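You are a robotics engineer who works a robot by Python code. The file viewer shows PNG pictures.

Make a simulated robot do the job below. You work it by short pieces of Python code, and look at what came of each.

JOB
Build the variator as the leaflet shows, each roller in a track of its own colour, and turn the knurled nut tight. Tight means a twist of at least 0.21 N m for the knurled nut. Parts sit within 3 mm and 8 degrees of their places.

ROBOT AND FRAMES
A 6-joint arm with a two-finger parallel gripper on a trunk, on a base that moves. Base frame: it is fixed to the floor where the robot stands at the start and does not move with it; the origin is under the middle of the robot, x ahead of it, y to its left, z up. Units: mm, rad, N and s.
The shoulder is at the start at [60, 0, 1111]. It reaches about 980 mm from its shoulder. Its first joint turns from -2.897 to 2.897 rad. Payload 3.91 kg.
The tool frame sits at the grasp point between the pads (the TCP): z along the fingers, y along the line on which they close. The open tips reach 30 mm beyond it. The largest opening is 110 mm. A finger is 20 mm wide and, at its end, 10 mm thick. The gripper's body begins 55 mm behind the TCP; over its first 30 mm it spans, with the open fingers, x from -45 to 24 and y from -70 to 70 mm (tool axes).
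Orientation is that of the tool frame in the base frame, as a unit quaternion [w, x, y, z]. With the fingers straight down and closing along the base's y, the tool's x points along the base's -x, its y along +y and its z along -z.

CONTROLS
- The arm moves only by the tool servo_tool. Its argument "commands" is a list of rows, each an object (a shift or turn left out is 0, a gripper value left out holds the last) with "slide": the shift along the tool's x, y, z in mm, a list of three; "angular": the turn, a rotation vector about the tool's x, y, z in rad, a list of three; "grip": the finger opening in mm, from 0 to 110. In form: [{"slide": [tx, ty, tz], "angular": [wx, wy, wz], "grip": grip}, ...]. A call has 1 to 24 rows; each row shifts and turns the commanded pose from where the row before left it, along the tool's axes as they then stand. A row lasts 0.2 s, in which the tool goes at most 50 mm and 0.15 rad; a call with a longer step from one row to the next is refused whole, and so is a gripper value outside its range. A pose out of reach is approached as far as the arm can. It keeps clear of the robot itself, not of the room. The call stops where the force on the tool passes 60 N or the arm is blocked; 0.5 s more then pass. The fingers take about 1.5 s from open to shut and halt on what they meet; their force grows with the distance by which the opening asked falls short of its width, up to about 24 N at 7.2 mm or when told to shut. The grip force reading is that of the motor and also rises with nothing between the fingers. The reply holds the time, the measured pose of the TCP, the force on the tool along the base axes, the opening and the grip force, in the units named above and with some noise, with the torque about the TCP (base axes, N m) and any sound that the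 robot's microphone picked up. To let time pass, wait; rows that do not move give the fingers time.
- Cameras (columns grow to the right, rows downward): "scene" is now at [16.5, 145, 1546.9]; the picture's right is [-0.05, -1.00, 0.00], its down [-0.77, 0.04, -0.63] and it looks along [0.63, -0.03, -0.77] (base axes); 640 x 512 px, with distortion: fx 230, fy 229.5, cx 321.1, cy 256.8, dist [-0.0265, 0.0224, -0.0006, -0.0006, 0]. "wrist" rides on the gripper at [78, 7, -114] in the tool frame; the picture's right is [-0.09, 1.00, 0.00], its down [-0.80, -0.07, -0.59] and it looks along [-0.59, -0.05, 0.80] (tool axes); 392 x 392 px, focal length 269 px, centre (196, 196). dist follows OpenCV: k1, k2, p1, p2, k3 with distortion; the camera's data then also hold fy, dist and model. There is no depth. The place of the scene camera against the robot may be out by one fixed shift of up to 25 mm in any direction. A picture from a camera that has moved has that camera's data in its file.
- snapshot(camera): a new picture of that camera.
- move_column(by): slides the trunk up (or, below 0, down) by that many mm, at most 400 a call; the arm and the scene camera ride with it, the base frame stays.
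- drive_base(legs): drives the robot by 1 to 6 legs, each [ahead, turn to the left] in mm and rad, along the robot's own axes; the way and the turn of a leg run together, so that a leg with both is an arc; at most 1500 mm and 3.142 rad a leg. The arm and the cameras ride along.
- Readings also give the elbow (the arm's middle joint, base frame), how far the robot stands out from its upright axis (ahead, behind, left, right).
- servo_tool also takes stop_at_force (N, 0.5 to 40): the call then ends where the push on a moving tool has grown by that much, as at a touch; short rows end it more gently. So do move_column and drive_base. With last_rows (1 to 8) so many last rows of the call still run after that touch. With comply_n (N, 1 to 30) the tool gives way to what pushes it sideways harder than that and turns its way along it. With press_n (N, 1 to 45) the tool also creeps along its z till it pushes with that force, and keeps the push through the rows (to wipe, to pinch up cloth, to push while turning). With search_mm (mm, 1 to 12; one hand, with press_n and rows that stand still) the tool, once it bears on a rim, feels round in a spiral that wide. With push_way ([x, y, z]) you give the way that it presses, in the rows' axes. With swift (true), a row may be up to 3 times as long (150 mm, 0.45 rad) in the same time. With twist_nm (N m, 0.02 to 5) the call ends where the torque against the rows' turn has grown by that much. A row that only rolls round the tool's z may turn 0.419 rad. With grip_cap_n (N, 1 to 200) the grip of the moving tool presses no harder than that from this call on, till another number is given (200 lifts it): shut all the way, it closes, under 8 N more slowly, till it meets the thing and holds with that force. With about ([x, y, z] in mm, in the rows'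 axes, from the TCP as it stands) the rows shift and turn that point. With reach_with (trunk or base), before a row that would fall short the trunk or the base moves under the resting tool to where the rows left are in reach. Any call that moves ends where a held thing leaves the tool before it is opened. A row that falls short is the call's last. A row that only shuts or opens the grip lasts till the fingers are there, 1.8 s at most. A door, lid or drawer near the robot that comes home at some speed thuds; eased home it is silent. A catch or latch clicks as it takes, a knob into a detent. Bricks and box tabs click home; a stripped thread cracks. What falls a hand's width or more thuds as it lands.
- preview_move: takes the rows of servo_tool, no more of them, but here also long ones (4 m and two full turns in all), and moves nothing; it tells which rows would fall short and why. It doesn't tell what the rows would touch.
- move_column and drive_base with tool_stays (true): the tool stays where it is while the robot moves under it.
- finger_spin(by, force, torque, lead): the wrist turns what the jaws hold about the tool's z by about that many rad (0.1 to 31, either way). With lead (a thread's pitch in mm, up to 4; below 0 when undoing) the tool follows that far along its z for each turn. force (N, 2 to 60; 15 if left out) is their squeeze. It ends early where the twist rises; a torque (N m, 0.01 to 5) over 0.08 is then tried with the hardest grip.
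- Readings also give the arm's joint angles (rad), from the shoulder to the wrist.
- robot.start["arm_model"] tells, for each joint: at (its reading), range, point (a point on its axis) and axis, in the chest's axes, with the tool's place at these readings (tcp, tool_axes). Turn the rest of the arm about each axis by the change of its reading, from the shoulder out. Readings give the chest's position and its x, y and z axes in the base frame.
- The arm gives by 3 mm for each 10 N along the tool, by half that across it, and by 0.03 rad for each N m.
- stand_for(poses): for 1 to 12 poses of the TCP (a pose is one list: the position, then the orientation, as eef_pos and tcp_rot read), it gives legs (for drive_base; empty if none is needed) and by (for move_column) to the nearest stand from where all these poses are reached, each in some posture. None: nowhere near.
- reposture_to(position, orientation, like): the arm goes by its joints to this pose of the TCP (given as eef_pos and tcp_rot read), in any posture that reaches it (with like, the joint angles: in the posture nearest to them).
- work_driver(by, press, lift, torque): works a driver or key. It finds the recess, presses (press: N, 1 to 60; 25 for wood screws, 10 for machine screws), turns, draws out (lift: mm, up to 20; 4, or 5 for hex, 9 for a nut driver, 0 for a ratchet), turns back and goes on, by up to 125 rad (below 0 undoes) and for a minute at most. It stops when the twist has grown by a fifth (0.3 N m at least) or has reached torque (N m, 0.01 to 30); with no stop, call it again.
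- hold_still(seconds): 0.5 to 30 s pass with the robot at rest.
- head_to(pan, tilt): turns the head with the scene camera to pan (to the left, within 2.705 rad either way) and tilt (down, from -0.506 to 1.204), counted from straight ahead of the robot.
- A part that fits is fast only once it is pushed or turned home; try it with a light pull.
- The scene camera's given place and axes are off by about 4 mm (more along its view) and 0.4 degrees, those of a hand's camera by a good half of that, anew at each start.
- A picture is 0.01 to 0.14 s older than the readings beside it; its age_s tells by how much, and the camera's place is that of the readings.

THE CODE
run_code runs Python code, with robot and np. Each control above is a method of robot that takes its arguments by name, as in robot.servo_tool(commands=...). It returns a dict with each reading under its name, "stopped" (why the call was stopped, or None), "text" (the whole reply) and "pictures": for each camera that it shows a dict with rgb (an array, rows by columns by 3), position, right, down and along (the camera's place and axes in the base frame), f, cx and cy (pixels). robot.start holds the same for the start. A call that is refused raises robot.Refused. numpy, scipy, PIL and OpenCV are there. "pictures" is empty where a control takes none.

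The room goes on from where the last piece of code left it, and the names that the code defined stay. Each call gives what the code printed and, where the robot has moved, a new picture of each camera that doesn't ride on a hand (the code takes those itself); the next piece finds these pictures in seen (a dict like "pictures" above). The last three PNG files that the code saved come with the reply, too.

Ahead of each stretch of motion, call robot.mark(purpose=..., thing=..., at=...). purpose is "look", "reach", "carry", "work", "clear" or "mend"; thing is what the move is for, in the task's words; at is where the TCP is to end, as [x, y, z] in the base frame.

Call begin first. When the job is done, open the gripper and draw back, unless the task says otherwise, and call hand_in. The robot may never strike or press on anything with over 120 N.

Request:
begin()

```text
The code runs in /workdir/runs/start0.
time_s: 0.0
eef_pos: [449.7, -201.0, 1110.2]
tcp_rot: [0.0, 0.0, 1.0, 0.0]
ft_force: [-0.2, 1.6, -1.2]
moment: [0.01, 0.01, -0.02]
finger_gap: 109.8
gripper_force: 0.0
joint angles: [0.476, 0.195, 0.0, 1.988, 0.0, 0.96, -0.476]
elbow: [161.8, -53.9, 1496.4]
trunk travel left (down, up): [-536.0, 74.0]
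robot x, y, heading: [-3.2, -2.0, -0.001]
stands out: [507.0, 260.0, 263.0, 272.0]
chest position: [0.6, 0.0, 1110.5]
chest axes: [[1.0, 0.0, -0.0001], [0.0, 1.0, 0.0], [0.0001, 0.0, 1.0]]
head pan, tilt: [-0.054, 0.885]
at 0 s; pictures: scene
```

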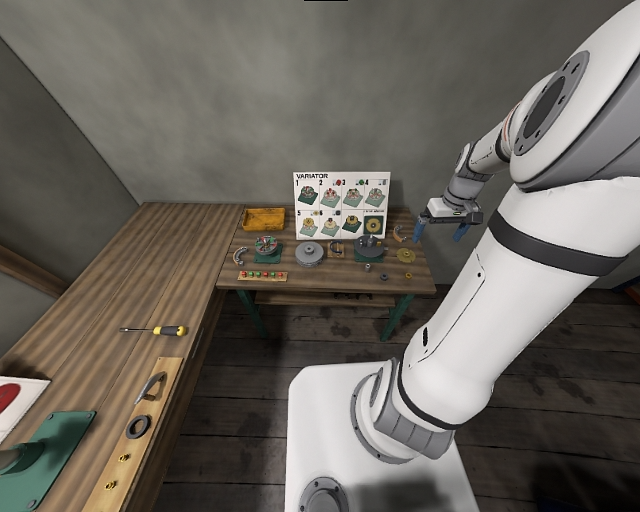

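```python
from PIL import Image
import cv2, json
print(robot.start.keys())
print(robot.start['arm_model'])
p=robot.start['pictures']['scene']
print({k:v for k,v in p.items() if k!='rgb'})
im=Image.fromarray(p['rgb'])
im.crop((210,160,450,310)).resize((1440,900),Image.BICUBIC).save('a.png')
r=robot.snapshot(camera='wrist')
w=r['pictures']['wrist']
print({k:v for k,v in w.items() if k!='rgb'})
Image.fromarray(w['rgb']).resize((980,980),Image.BICUBIC).save('w.png')
```

```text
dict_keys(['stopped', 'text', 'time_s', 'eef_pos', 'tcp_rot', 'ft_force', 'moment', 'finger_gap', 'gripper_force', 'joint angles', 'elbow', 'trunk travel left (down, up)', 'robot x, y, heading', 'stands out', 'chest position', 'chest axes', 'head pan, tilt', 'pictures', 'arm_model'])
{'at': [0.47665, 0.19478, 0.0, 1.98758, 0.0, 0.95923, -0.47665], 'range': [[-2.86234, 2.86234], [-1.46608, 2.05949], [0.0, 0.0], [0.03491, 2.56563], [-2.86234, 2.86234], [-2.00713, 2.00713], [-3.00197, 3.00197]], 'point': [[59.9, 0.0, -159.8], [59.9, 0.0, 0.2], [80.5, -10.7, 117.9], [161.6, -52.6, 385.3], [267.0, -107.0, 348.3], [450.1, -201.5, 203.8], [450.1, -201.5, 133.8]], 'axis': [[0.0001, 0.0, -1.0], [0.4589, 0.8885, 0.0], [0.0, 0.0, 0.0], [0.4589, 0.8885, 0.0], [0.7275, -0.3757, -0.5741], [0.4588, 0.8885, 0.0], [0.0, 0.0, -1.0]], 'slides': [False, False, False, False, False, False, False], 'tcp': [450.1, -201.5, -1.2], 'tool_axes': [[-1.0, -0.0001, 0.0], [-0.0001, 1.0, 0.0], [0.0, 0.0, -1.0]]}
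{'position': array([  16.5,  145. , 1546.9]), 'right': array([-0.0533, -0.9986,  0.    ]), 'down': array([-0.7726,  0.0412, -0.6335]), 'along': array([ 0.6326, -0.0337, -0.7737]), 'f': 230.0, 'cx': 321.1, 'cy': 256.8, 'fy': 229.5, 'dist': array([-0.0265,  0.0224, -0.0006, -0.0006,  0.    ]), 'model': 'radial', 'age_s': 0.036}
{'position': array([ 373.2, -195. , 1222.4]), 'right': array([0.0876, 0.9961, 0.0025]), 'down': array([ 0.8006, -0.072 ,  0.595 ]), 'along': array([ 0.5929, -0.0501, -0.8038]), 'f': 268.9, 'cx': 196.0, 'cy': 196.0, 'age_s': 0.042}
at 0 s; pictures: a.png, w.png
```

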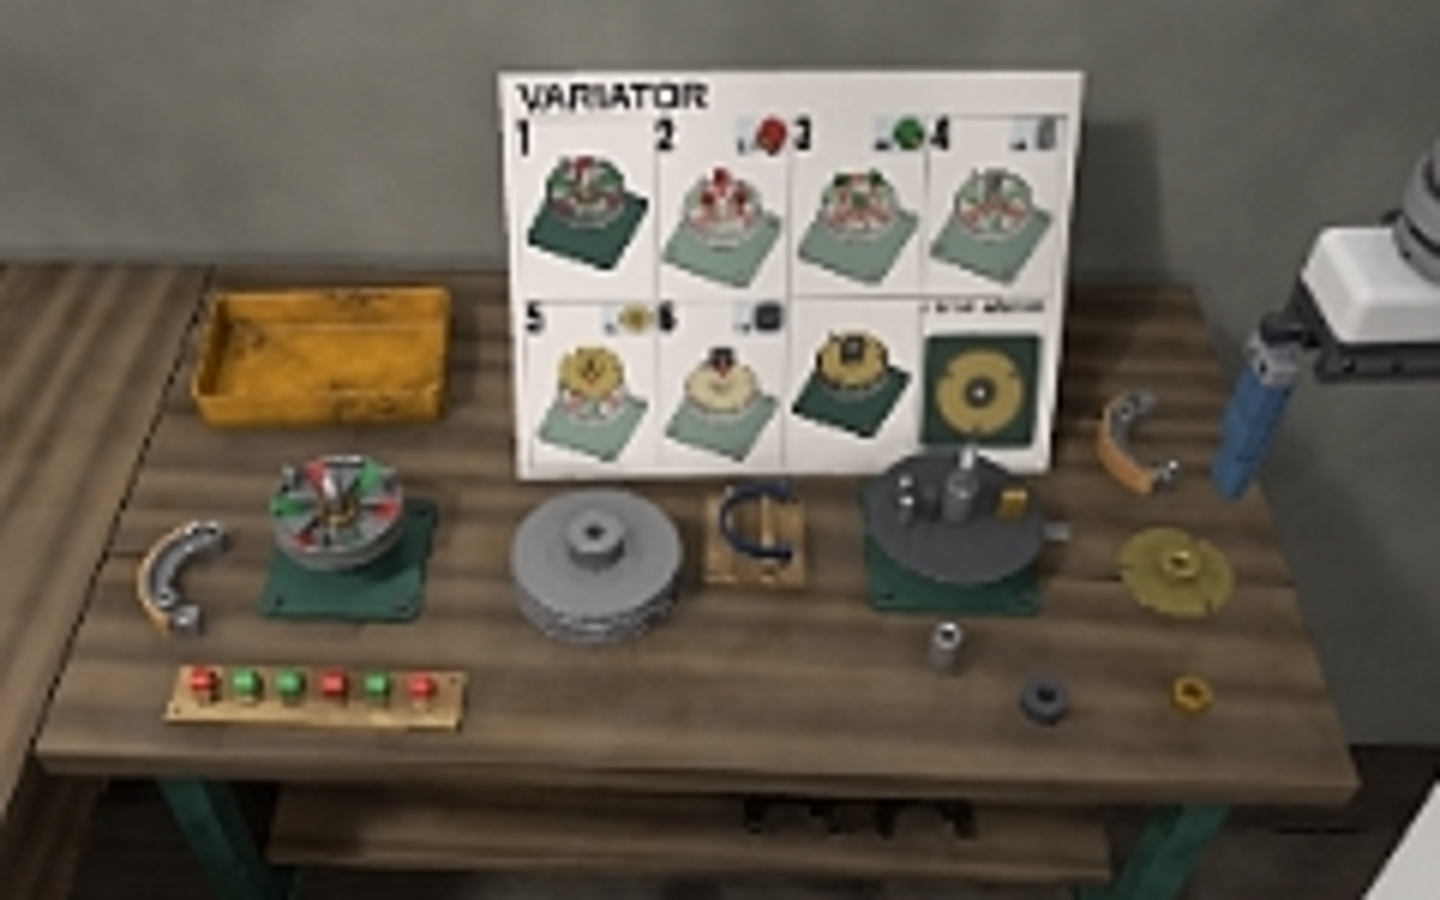

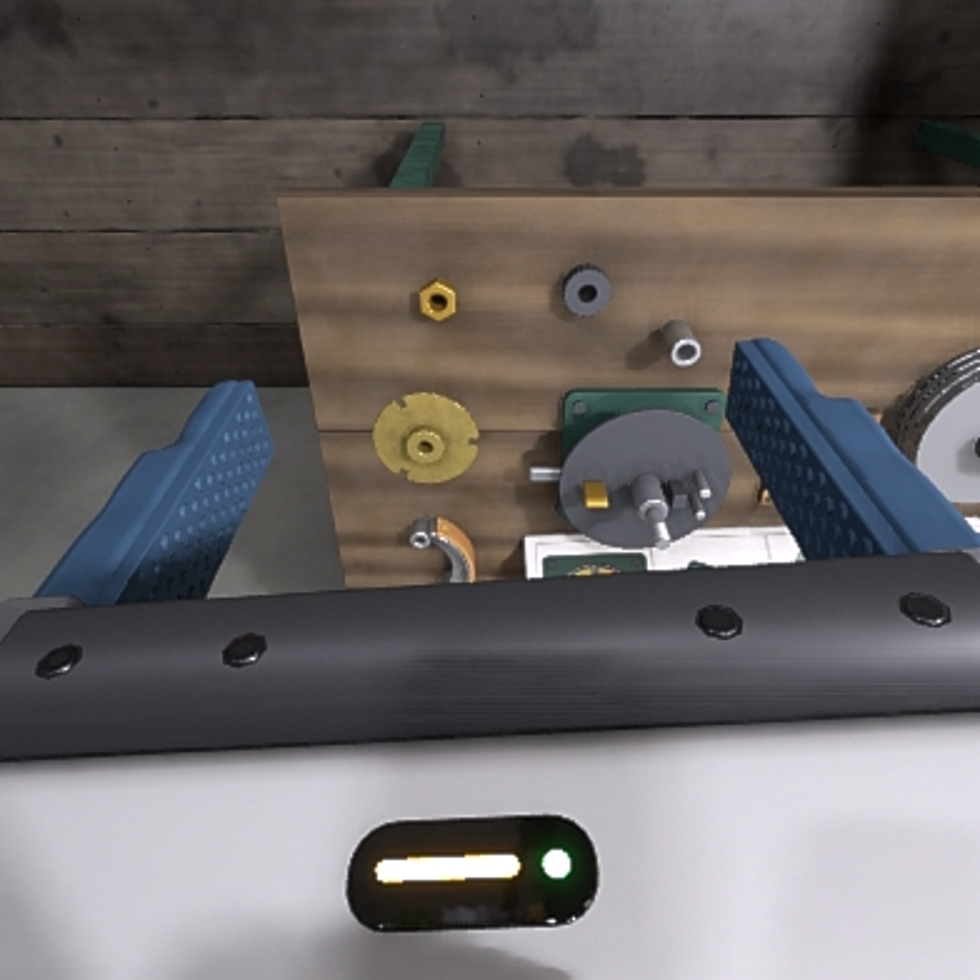

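```python
from scipy.spatial.transform import Rotation as Rot
def ray(c,u,v):
    if 'dist' in c and c.get('dist') is not None:
        K=np.array([[c['f'],0,c['cx']],[0,c.get('fy',c['f']),c['cy']],[0,0,1]])
        x,y=cv2.undistortPoints(np.array([[[u,v]]],float),K,np.array(c['dist']))[0,0]
    else:
        x=(u-c['cx'])/c['f']; y=(v-c['cy'])/c['f']
    d=np.array(c['along'])+x*np.array(c['right'])+y*np.array(c['down'])
    return np.array(c['position'],float), d/np.linalg.norm(d)
def onz(c,u,v,z):
    o,d=ray(c,u,v); return o+d*(z-o[2])/d[2]
def proj(c,P):
    P=np.atleast_2d(P)-np.array(c['position'])
    z=P@c['along']; x=P@c['right']/z; y=P@c['down']/z
    if 'dist' in c and c.get('dist') is not None:
        k1,k2,p1,p2,k3=c['dist']; r2=x*x+y*y; s=1+k1*r2+k2*r2*r2+k3*r2**3
        x,y=x*s+2*p1*x*y+p2*(r2+2*x*x), y*s+p1*(r2+2*y*y)+2*p2*x*y
    return np.stack([c['cx']+c['f']*x,c['cy']+c.get('fy',c['f'])*y],-1)
def tri(obs):
    A=np.zeros((3,3));b=np.zeros(3);rs=[]
    for c,u,v in obs:
        o,d=ray(c,u,v);M=np.eye(3)-np.outer(d,d);A+=M;b+=M@o;rs.append((o,M))
    P=np.linalg.solve(A,b)
    return P.round(1),[round(float(np.linalg.norm(M@(P-o))),1) for o,M in rs]
S0=p;W0=w
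def sc(x,y): return 210+x/6-0.5,160+y/6-0.5
def wc(x,y): return x/2.5-0.5,y/2.5-0.5
for n,a,b in [('hex',(1191,689),(437,301)),('knurl',(1046,694),(587,293)),('sleeve',(948,634),(685,351)),('plate',(1181,560),(424,446)),('corner',(1355,778),(278,198)),('stud',(968,452),(663,542))]:
    print(n,tri([(S0,*sc(*a)),(W0,*wc(*b))]))
ims=[robot.snapshot(camera='scene')['pictures']['scene']['rgb'].astype(float) for i in range(8)]
m=np.mean(ims,0).astype(np.uint8)
Image.fromarray(m).crop((288,168,396,244)).resize((1512,1064),Image.LANCZOS).save('a.png')
Image.fromarray(m).crop((228,226,328,288)).resize((1500,930),Image.LANCZOS).save('b.png')
```

```text
hex (array([ 544.4, -246.8,  760.8]), [0.8, 0.8])
knurl (array([ 545.1, -142.6,  764.5]), [0.9, 0.9])
sleeve (array([583.3, -77.5, 788. ]), [1.2, 1.2])
plate (array([ 664.7, -274.9,  757.7]), [0.4, 0.4])
corner (array([ 469.2, -339.5,  756.5]), [2.5, 2.5])
stud (array([ 692.4, -100.6,  858.8]), [3.6, 3.6])
at 0 s; pictures: a.png, b.png
```

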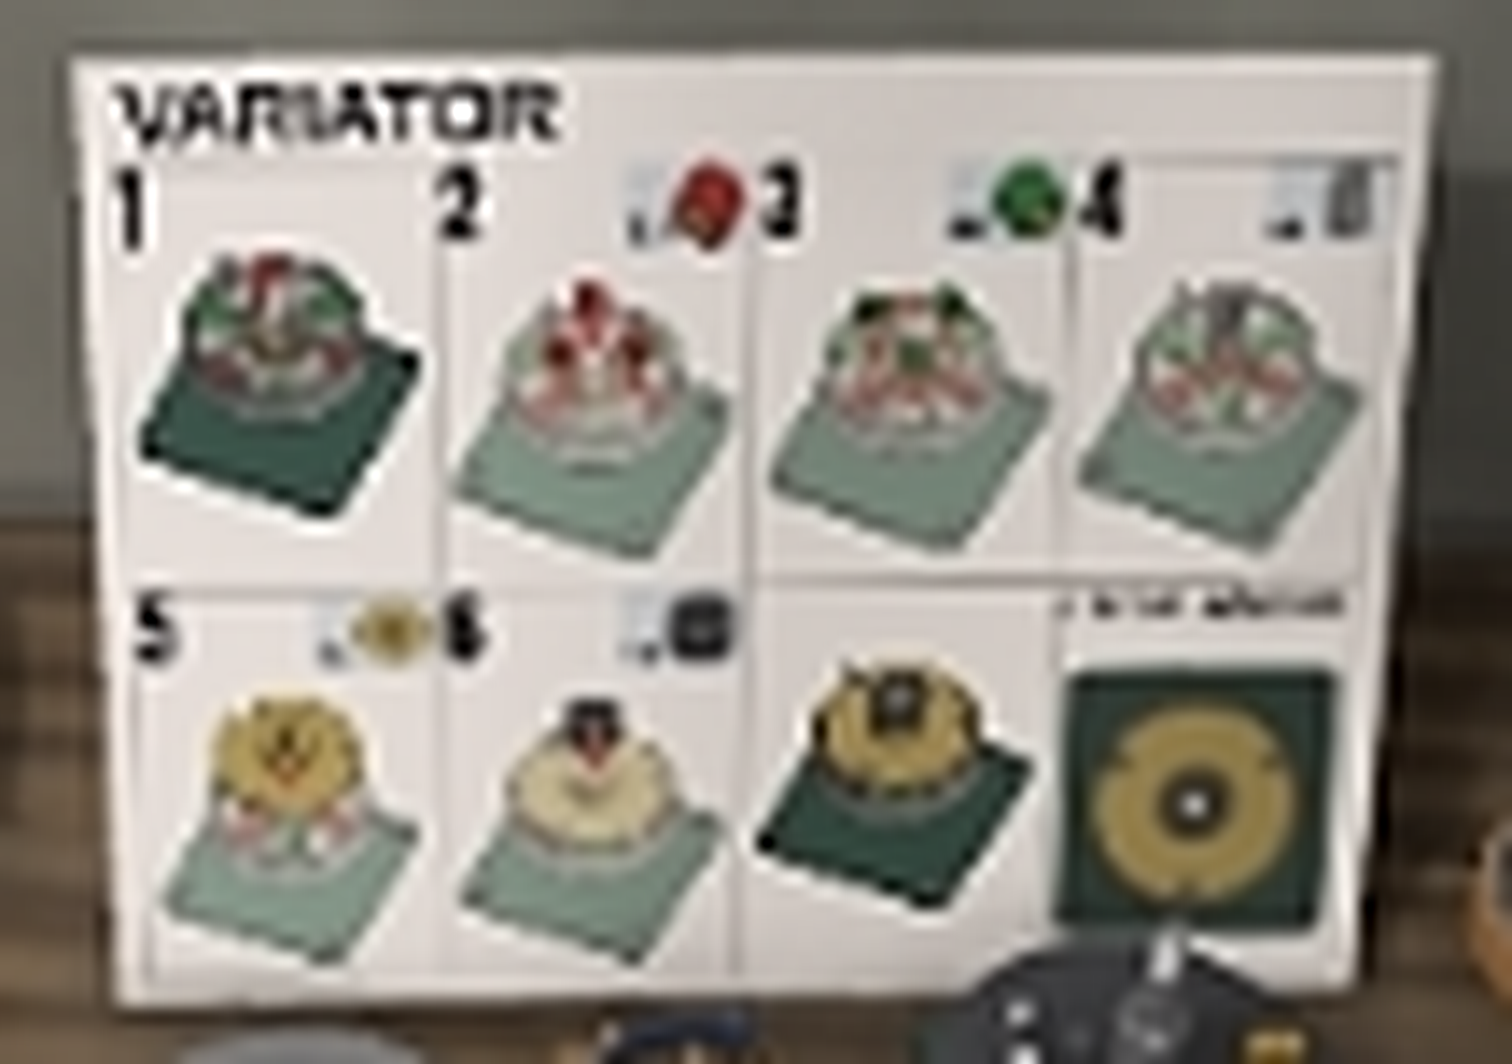

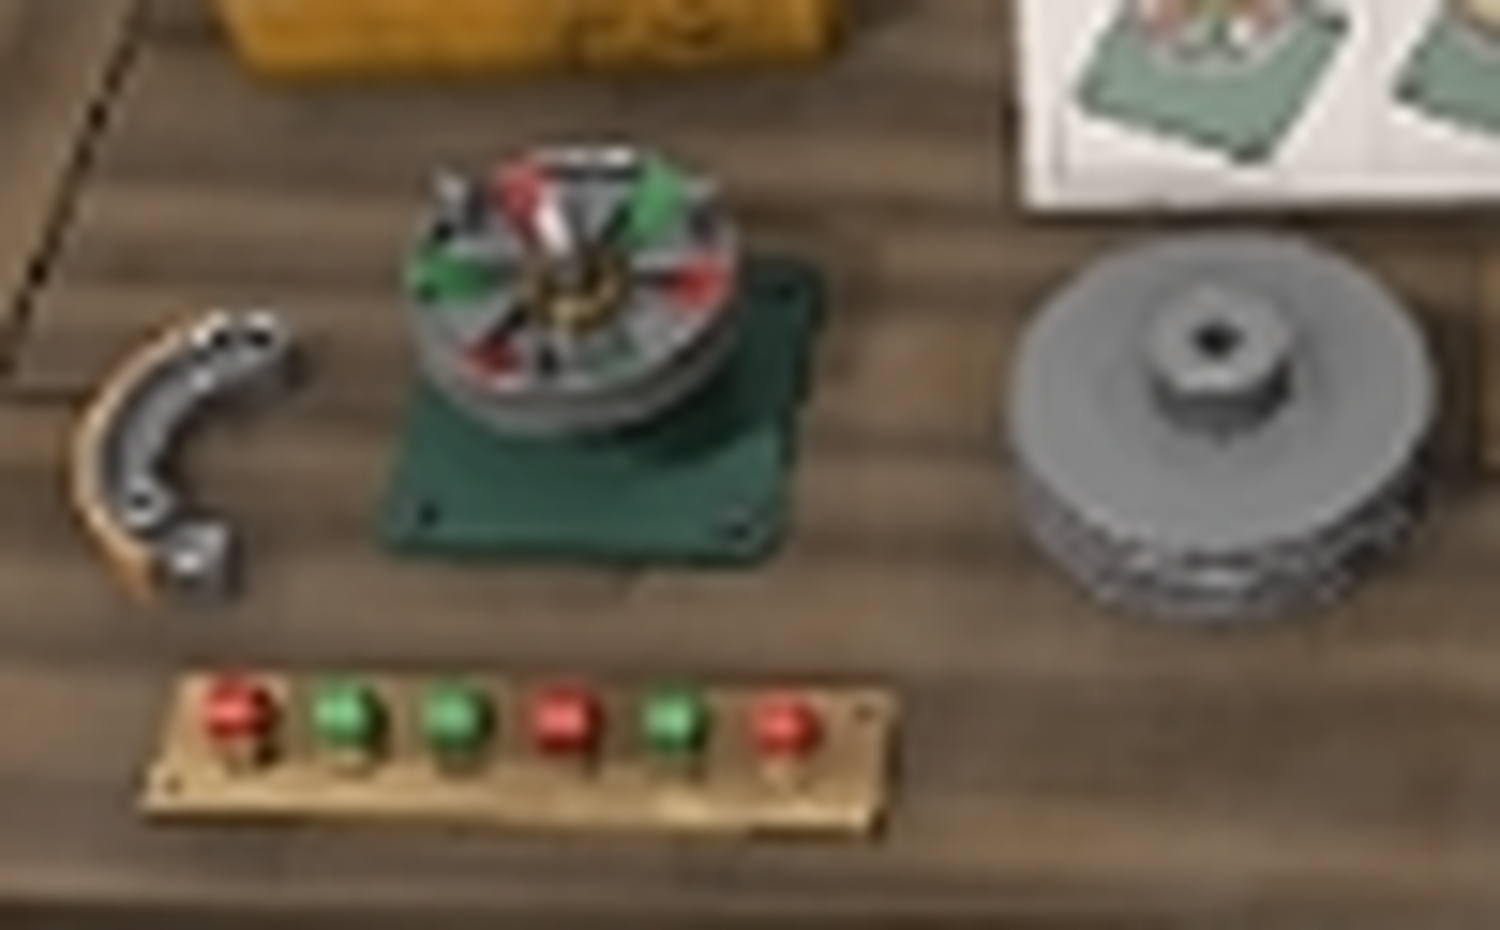

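```python
def sb(x,y): return 228+x/15-0.5,226+y/15-0.5
def sa(x,y): return 288+x/14-0.5,168+y/14-0.5
for n,a,z in [('r1',(238,712),775),('g2',(347,714),775),('g3',(456,717),775),('r4',(565,720),775),('g5',(675,722),775),('r6',(785,727),775),('rack',(145,805),760),('rack',(875,825),760),('rack',(190,675),760),('rack',(895,695),760),('baseFL',(380,555),755),('baseFR',(775,562),755),('baseBR',(825,258),755),('hub',(575,280),810),('top',(545,205),860),('drum',(1220,400),790)]:
    print(n,onz(S0,*sb(*a),z).round(0))
print('leaf',onz(S0,*sa(115,1005),752),onz(S0,*sa(1355,990),752))
for z in (900,950,1000): print(onz(S0,*sa(72,58),z),onz(S0,*sa(1440,55),z))
print(robot.start['text'])
```

```text
r1 [579. 435. 775.]
g2 [576. 405. 775.]
g3 [574. 375. 775.]
r4 [571. 345. 775.]
g5 [569. 315. 775.]
r6 [566. 285. 775.]
rack [559. 461. 760.]
rack [542. 261. 760.]
rack [603. 456. 760.]
rack [586. 257. 760.]
baseFL [648. 410. 755.]
baseFR [639. 295. 755.]
baseBR [759. 287. 755.]
hub [703. 349. 810.]
top [685. 346. 860.]
drum [664. 164. 790.]
leaf [780.82634313 225.42700953 752.        ] [ 765.48875239 -198.40948406  752.        ]
[1130.73591519  234.93817935  900.        ] [1106.92826223 -278.32040812  900.        ]
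[1044.61472836  227.98670467  950.        ] [1022.64720934 -245.60125461  950.        ]
[ 958.49354153  221.03523    1000.        ] [ 938.36615646 -212.8821011  1000.        ]
time_s: 0.0
eef_pos: [449.7, -201.0, 1110.2]
tcp_rot: [0.0, 0.0, 1.0, 0.0]
ft_force: [-0.2, 1.6, -1.2]
moment: [0.01, 0.01, -0.02]
finger_gap: 109.8
gripper_force: 0.0
joint angles: [0.476, 0.195, 0.0, 1.988, 0.0, 0.96, -0.476]
elbow: [161.8, -53.9, 1496.4]
trunk travel left (down, up): [-536.0, 74.0]
robot x, y, heading: [-3.2, -2.0, -0.001]
stands out: [507.0, 260.0, 263.0, 272.0]
chest position: [0.6, 0.0, 1110.5]
chest axes: [[1.0, 0.0, -0.0001], [0.0, 1.0, 0.0], [0.0001, 0.0, 1.0]]
head pan, tilt: [-0.054, 0.885]
at 0 s; pictures: none, as the robot has not moved
```

```python
from scipy.spatial.transform import Slerp
R0=np.array([[-1,0,0],[0,1,0],[0,0,-1.]])
def Rz(a): return Rot.from_euler('z',a).as_matrix()
def Rd(yaw_deg=0,tilt_deg=0): return Rz(np.radians(yaw_deg))@Rot.from_euler('y',-np.radians(tilt_deg)).as_matrix()@R0
def q2R(q): return Rot.from_quat([q[1],q[2],q[3],q[0]]).as_matrix()
def R2q(R):
    q=Rot.from_matrix(R).as_quat(); return [q[3],q[0],q[1],q[2]]
ST={'r':robot.start}
def upd(r):
    ST['r']=r; return r
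def pose():
    r=ST['r']; return np.array(r['eef_pos'],float),q2R(r['tcp_rot'])
def show(r=None):
    r=r or ST['r']
    R=q2R(r['tcp_rot']); e=Rot.from_matrix(R@R0.T).as_euler('ZYX',degrees=True).round(2)
    print('t',r['time_s'],'pos',r['eef_pos'],'ypr',e,'F',r['ft_force'],'M',r['moment'],'gap',r['finger_gap'],'gf',r['gripper_force'],'stop',r['stopped'],'q',r['joint angles'])
def rows_from(Ps,Rs,p0,Rr,grips=None):
    rows=[];p=p0;R=Rr
    for i,(P,Q) in enumerate(zip(Ps,Rs)):
        row={'slide':[float(x) for x in R.T@(P-p)],'angular':[float(x) for x in Rot.from_matrix(R.T@Q).as_rotvec()]}
        if grips is not None and grips[i] is not None: row['grip']=float(grips[i])
        rows.append(row);p=P;R=Q
    return rows
def plan(way,R1=None,grip=None,vmax=40,wmax=0.135,blend=25,rot_span=(0,1),nmin=2,start=None,grip_at=0.0):
    p0,Ra=start or pose()
    if R1 is None: R1=Ra
    pts=[p0]+[np.array(x,float) for x in way]
    dense=[pts[0]]
    for i in range(1,len(pts)-1):
        a,b,c=pts[i-1],pts[i],pts[i+1]
        la,lc=np.linalg.norm(b-a),np.linalg.norm(c-b)
        ra=min(blend,la*(0.5 if i>1 else 0.7));rc=min(blend,lc*(0.5 if i<len(pts)-2 else 0.7))
        s=b+(a-b)/la*ra;e=b+(c-b)/lc*rc
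        for t in np.linspace(0,1,15): dense.append((1-t)**2*s+2*t*(1-t)*b+t*t*e)
    dense.append(pts[-1]);dense=np.array(dense)
    L=np.r_[0,np.cumsum(np.linalg.norm(np.diff(dense,axis=0),axis=1))]
    rv=Rot.from_matrix(Ra.T@R1).as_rotvec()
    for n in range(nmin,200):
        t=np.arange(1,n+1)/n
        tt=np.linspace(0,1,401);v=np.minimum(1,np.minimum(tt,1-tt)/0.25+0.15);cs=np.r_[0,np.cumsum((v[1:]+v[:-1])/2)];cs/=cs[-1]
        s=np.interp(t,tt,cs)
        Ps=np.stack([np.interp(s*L[-1],L,dense[:,k]) for k in range(3)],1) if L[-1]>1e-6 else np.tile(p0,(n,1))
        u=np.clip((s-rot_span[0])/(rot_span[1]-rot_span[0]),0,1)
        if np.max(np.diff(np.r_[0,s]))*L[-1]<=vmax and np.max(np.diff(np.r_[0,u]))*np.linalg.norm(rv)<=wmax: break
    Rs=[Ra@Rot.from_rotvec(rv*x).as_matrix() for x in u]
    g=[grip if s[i]>=grip_at else None for i in range(n)]
    return rows_from(Ps,Rs,p0,Ra,g)
def run(rows,**kw):
    for i in range(0,len(rows),24):
        r=upd(robot.servo_tool(commands=rows[i:i+24],**kw))
        if r['stopped']: break
    show(r); return r
def go(way,R1=None,grip=None,kw={},**k):
    return run(plan(way,R1,grip,**k),**kw)
def snap(cam='wrist',n=4):
    ps=[]
    for i in range(n):
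        r=robot.snapshot(camera=cam); ps.append(r['pictures'][cam])
    c=dict(ps[-1]); c['rgb']=np.mean([x['rgb'].astype(float) for x in ps],0).round().astype(np.uint8)
    for k in ('position','right','down','along'): c[k]=np.mean([x[k] for x in ps],0)
    return c
def save(c,name,box=None,s=3):
    im=Image.fromarray(c['rgb'])
    if box: im=im.crop(box)
    im.resize((int(im.width*s),int(im.height*s)),Image.BICUBIC).save(name)
robot.mark(purpose='reach',thing='red roller',at=[580,-201,1110])
r=upd(robot.drive_base(legs=[[130,0]]));show(r);print(r['text'])
robot.mark(purpose='look',thing='leaflet',at=[640,20,1110])
go([[640,20,1110]],Rd(0,26))
W1=snap();Image.fromarray(W1['rgb'][::-1,::-1]).crop((0,130,392,392)).resize((1568,1048),Image.BICUBIC).save('w.png')
```

```text
t 1.8 pos [583.2, -201.4, 1108.8] ypr [0. 0. 0.] F [-0.7, 0.6, -0.2] M [-0.03, -0.02, -0.01] gap 109.8 gf 0.1 stop None q [0.476, 0.195, 0.0, 1.988, 0.0, 0.96, -0.476]
time_s: 1.8
eef_pos: [583.2, -201.4, 1108.8]
tcp_rot: [0.0, 0.0, 1.0, 0.0]
ft_force: [-0.7, 0.6, -0.2]
moment: [-0.03, -0.02, -0.01]
finger_gap: 109.8
gripper_force: 0.1
joint angles: [0.476, 0.195, 0.0, 1.988, 0.0, 0.96, -0.476]
elbow: [294.8, -50.9, 1496.2]
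trunk travel left (down, up): [-536.0, 74.0]
robot x, y, heading: [130.5, 0.3, 0.001]
stands out: [508.0, 260.0, 263.0, 272.0]
chest position: [132.5, 0.5, 1110.6]
chest axes: [[1.0, 0.0002, -0.0006], [-0.0002, 1.0, 0.0], [0.0006, 0.0, 1.0]]
head pan, tilt: [-0.054, 0.885]
t 3.6 pos [639.4, 20.4, 1110.2] ypr [  0.15 -25.88  -0.15] F [-0.1, 0.2, 0.3] M [0.02, -0.01, 0.01] gap 109.8 gf 0.1 stop None q [-0.059, 0.044, 0.0, 2.243, -0.073, 0.405, 0.117]
at 4 s; pictures: scene, w.png
```

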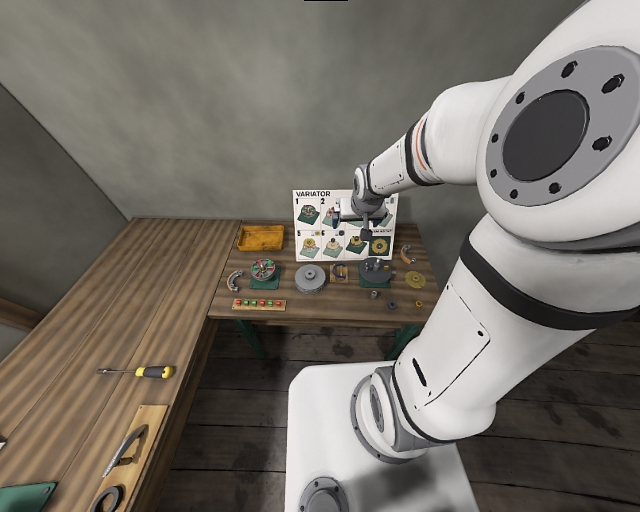

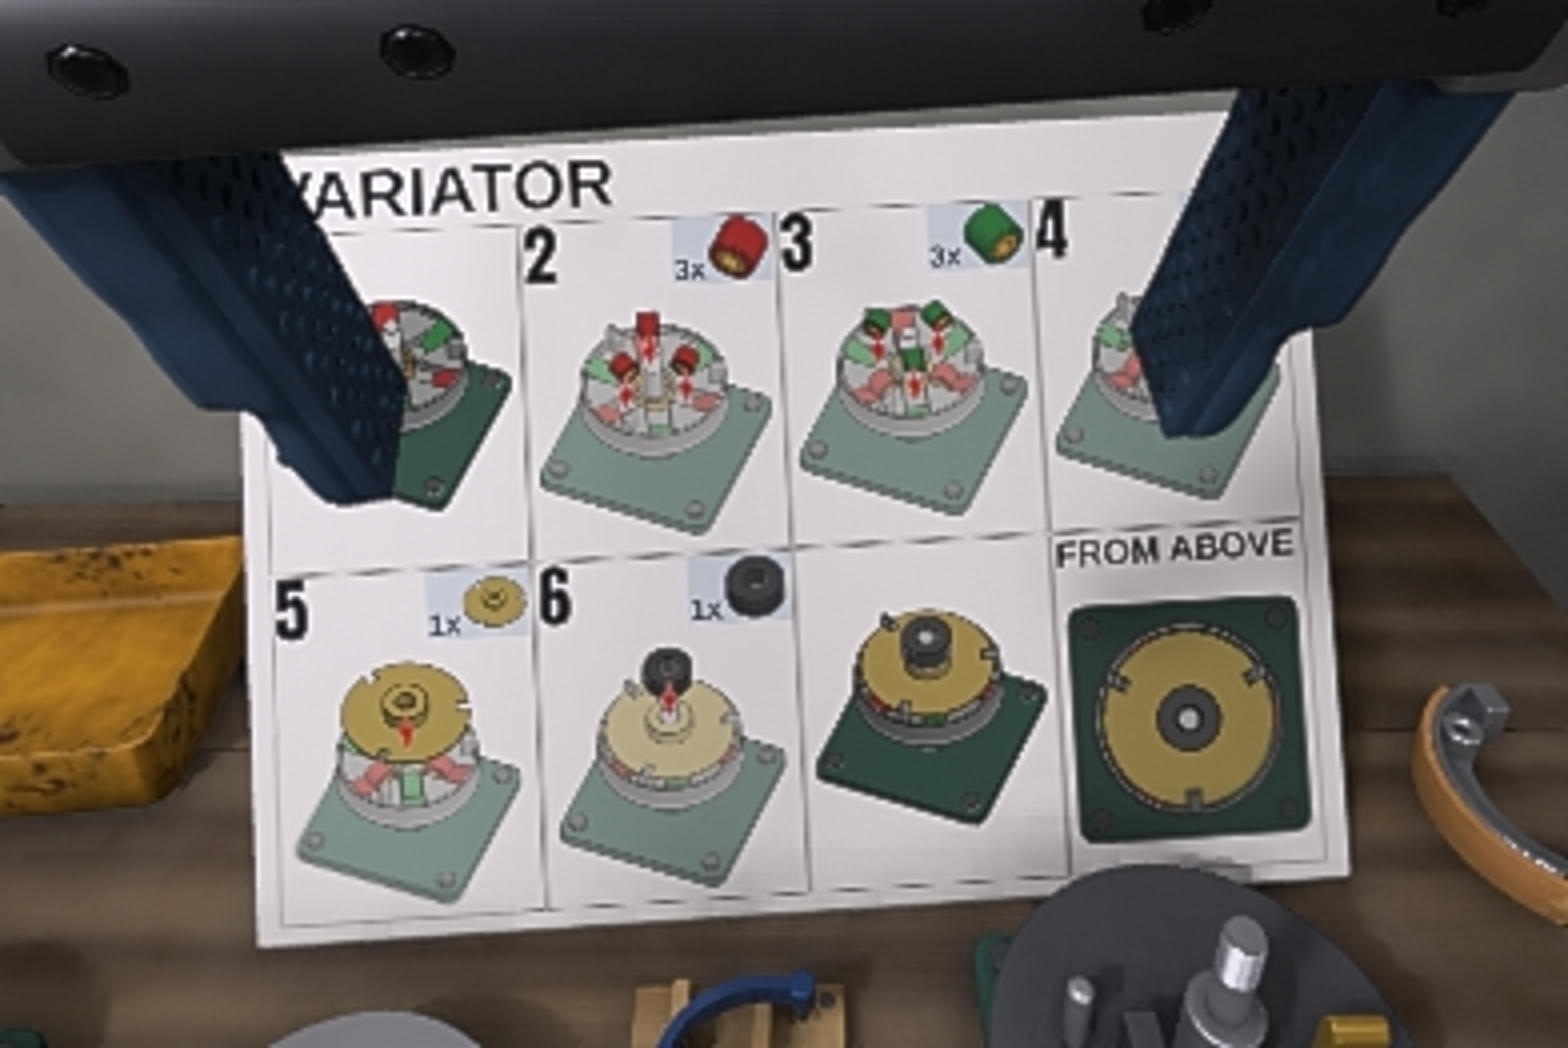

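```python
W1=snap(n=10)
F=Image.fromarray(W1['rgb'][::-1,::-1])
F.crop((130,178,265,268)).resize((1620,1080),Image.LANCZOS).save('a.png')
F.crop((66,268,201,358)).resize((1620,1080),Image.LANCZOS).save('b.png')
F.crop((198,258,335,350)).resize((1644,1104),Image.LANCZOS).save('c.png')
S1=snap('scene',8)
```

```text
at 4 s; pictures: a.png, b.png, c.png
```

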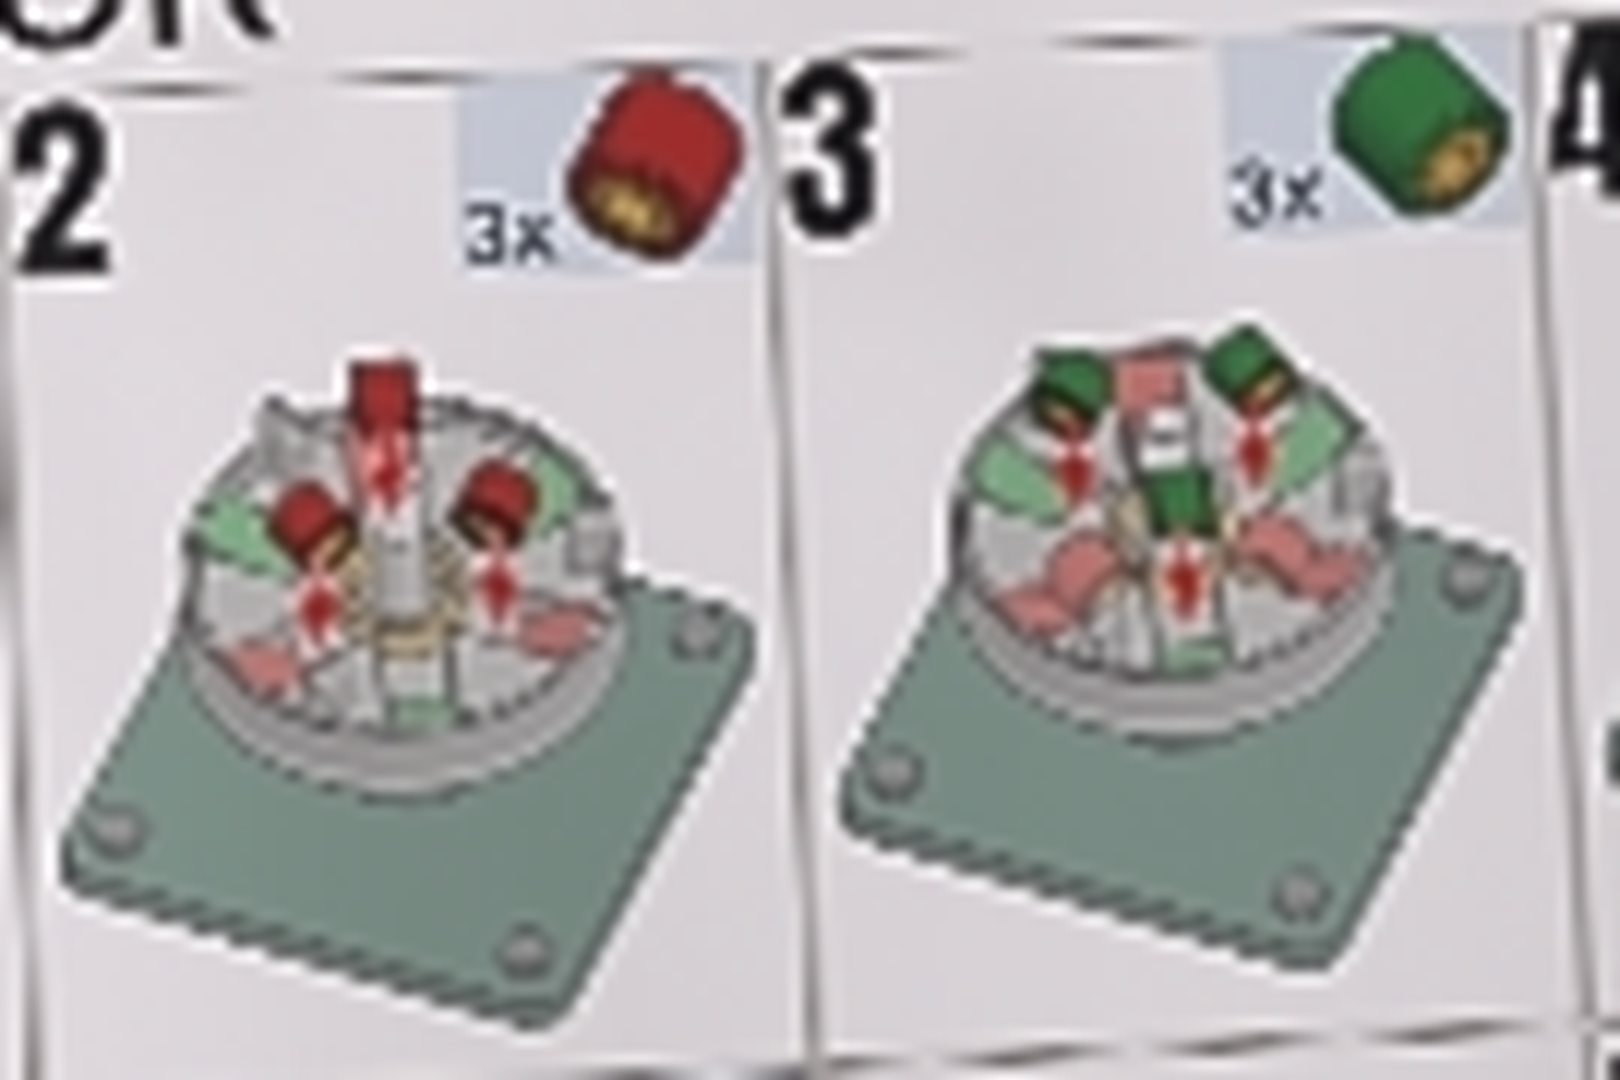

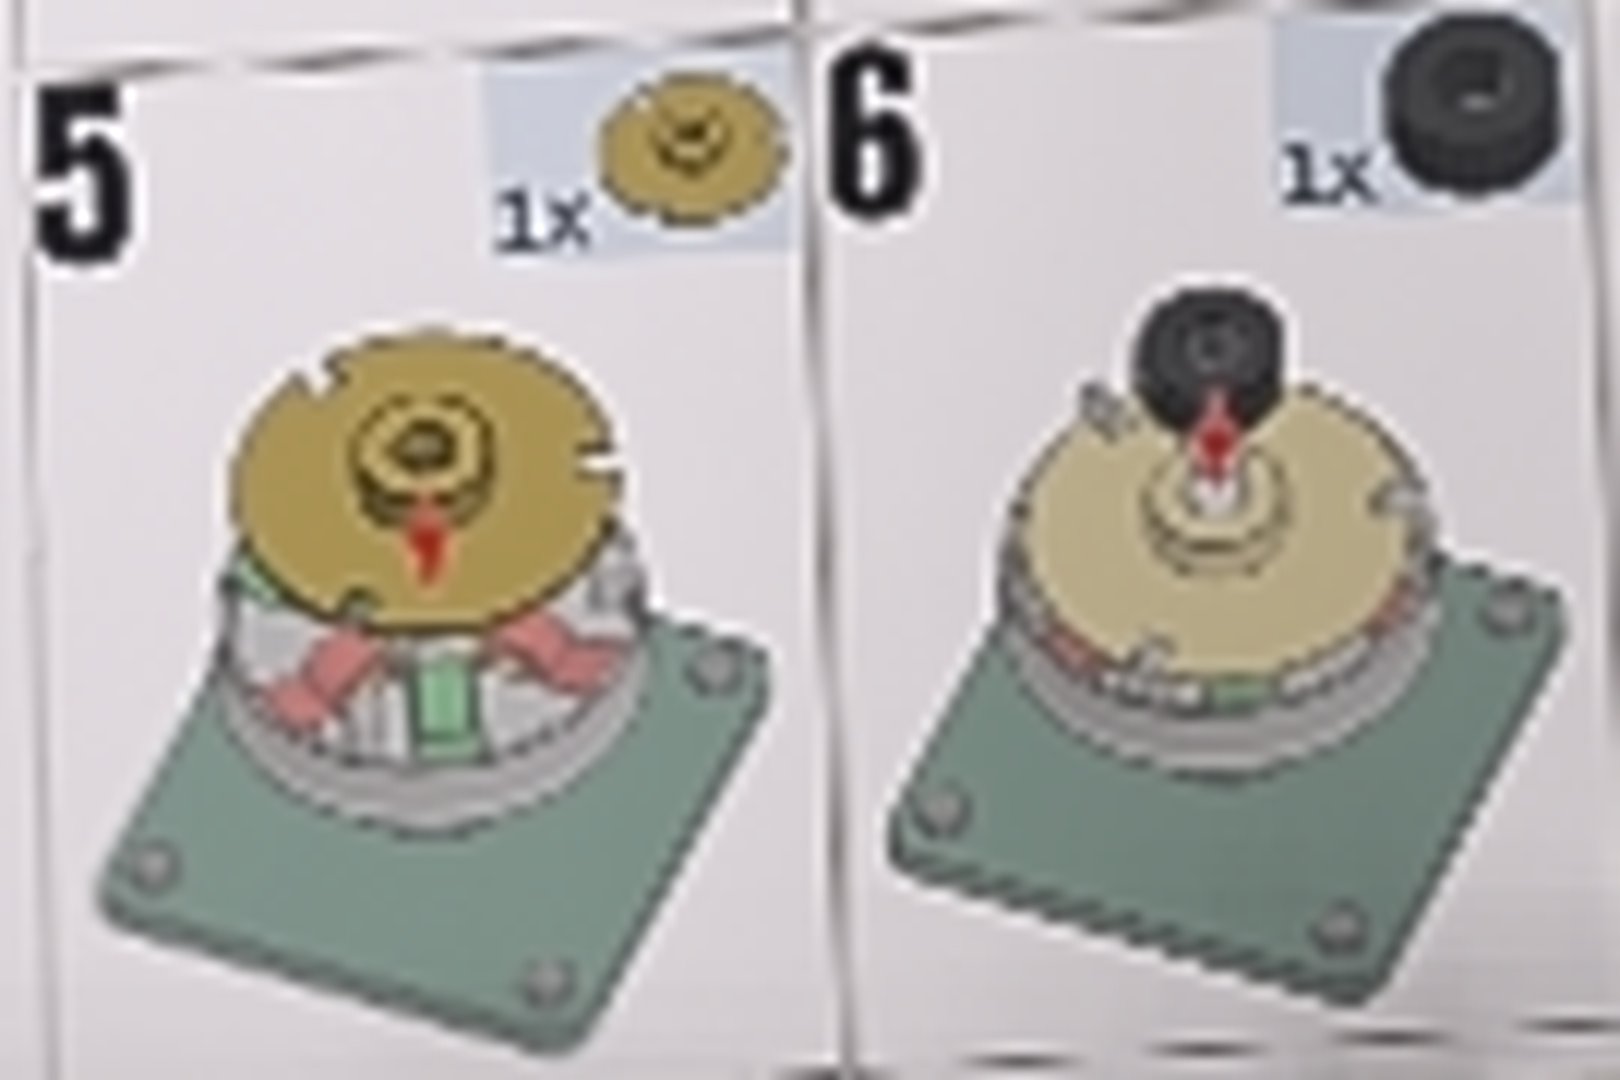

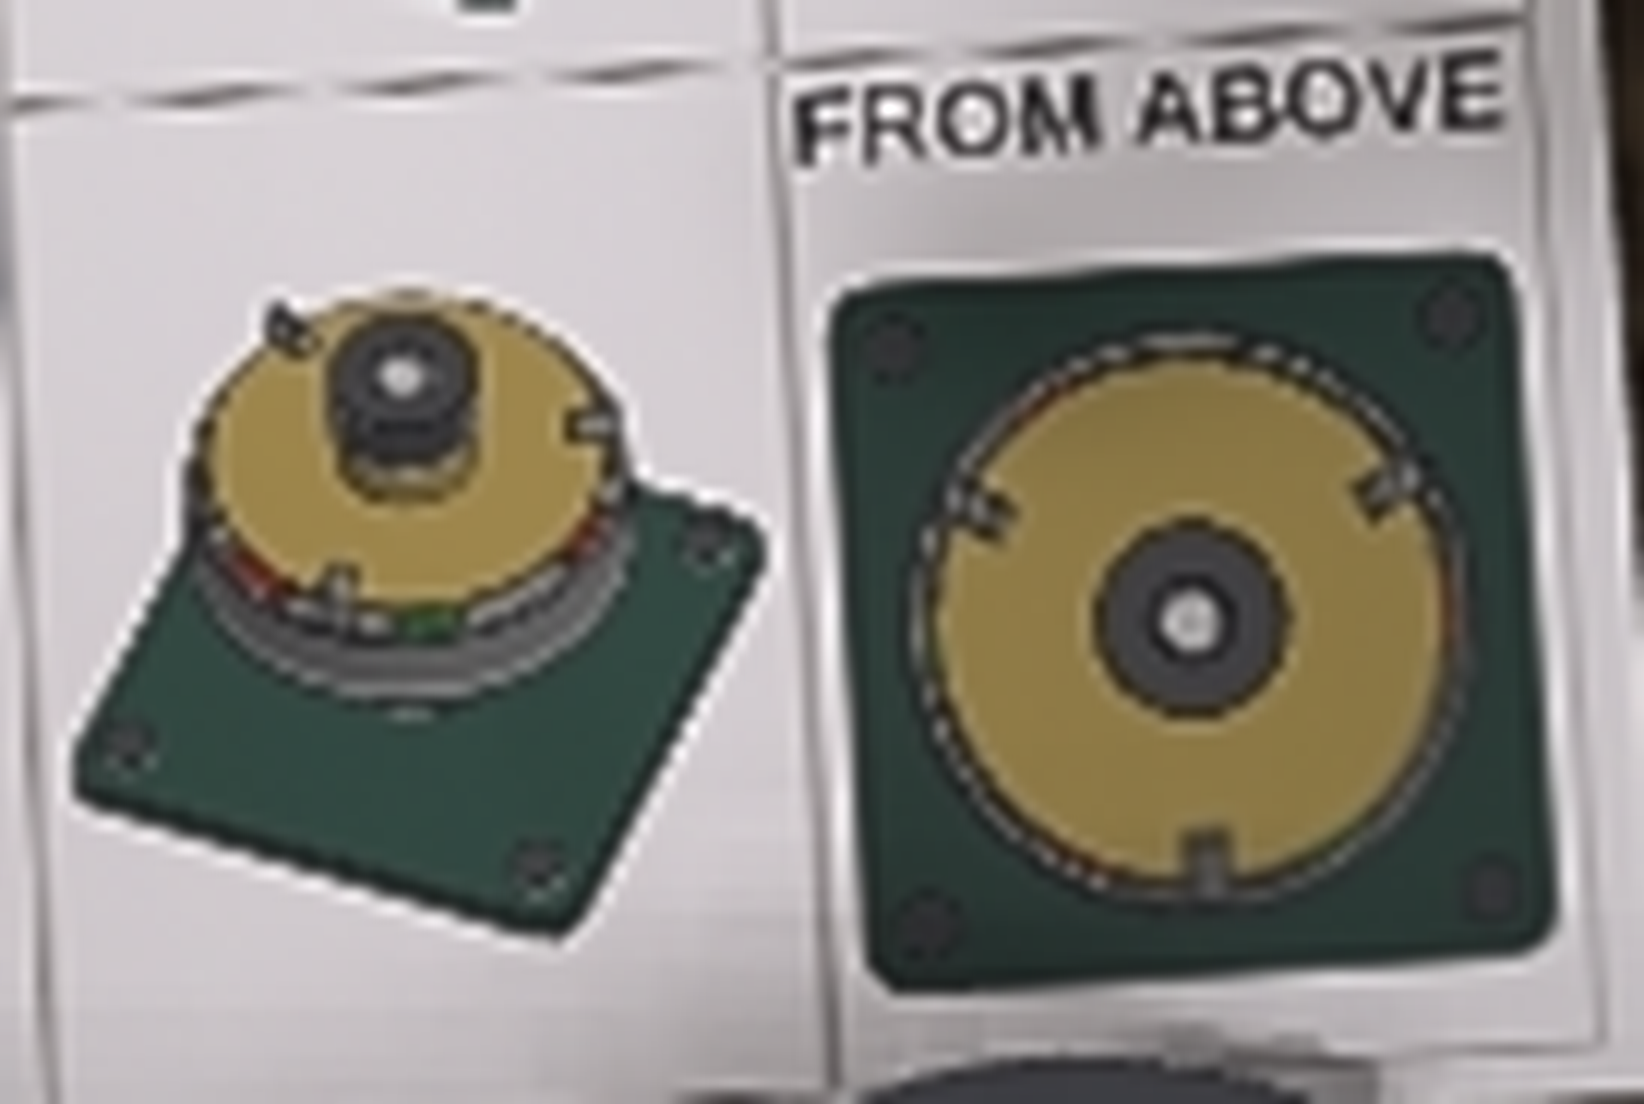

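```python
robot.mark(purpose='reach',thing='red roller',at=[630,335,930])
go([[630,335,1110]],Rd(0,0))
W2=snap()
r=upd(robot.move_column(by=-180));show(r)
W3=snap(n=8)
def flip(c,name,box=(0,130,392,392),s=4):
    im=Image.fromarray(c['rgb'][::-1,::-1]).crop(box)
    im.resize((int(im.width*s),int(im.height*s)),Image.BICUBIC).save(name)
flip(W2,'a.png');flip(W3,'b.png')
```

```text
t 6.0 pos [630.1, 335.9, 1111.1] ypr [-0.11  0.23 -0.  ] F [-0.6, -0.2, -0.1] M [0.0, -0.01, -0.03] gap 109.8 gf 0.0 stop None q [-0.654, 0.447, 0.0, 1.607, 0.002, 1.087, 0.656]
t 8.7 pos [629.4, 336.6, 931.0] ypr [-0.11  0.23  0.11] F [0.4, 0.0, -1.0] M [0.0, -0.04, -0.01] gap 109.8 gf 0.0 stop None q [-0.654, 0.45, 0.0, 1.613, 0.003, 1.079, 0.654]
at 9 s; pictures: scene, a.png, b.png
```

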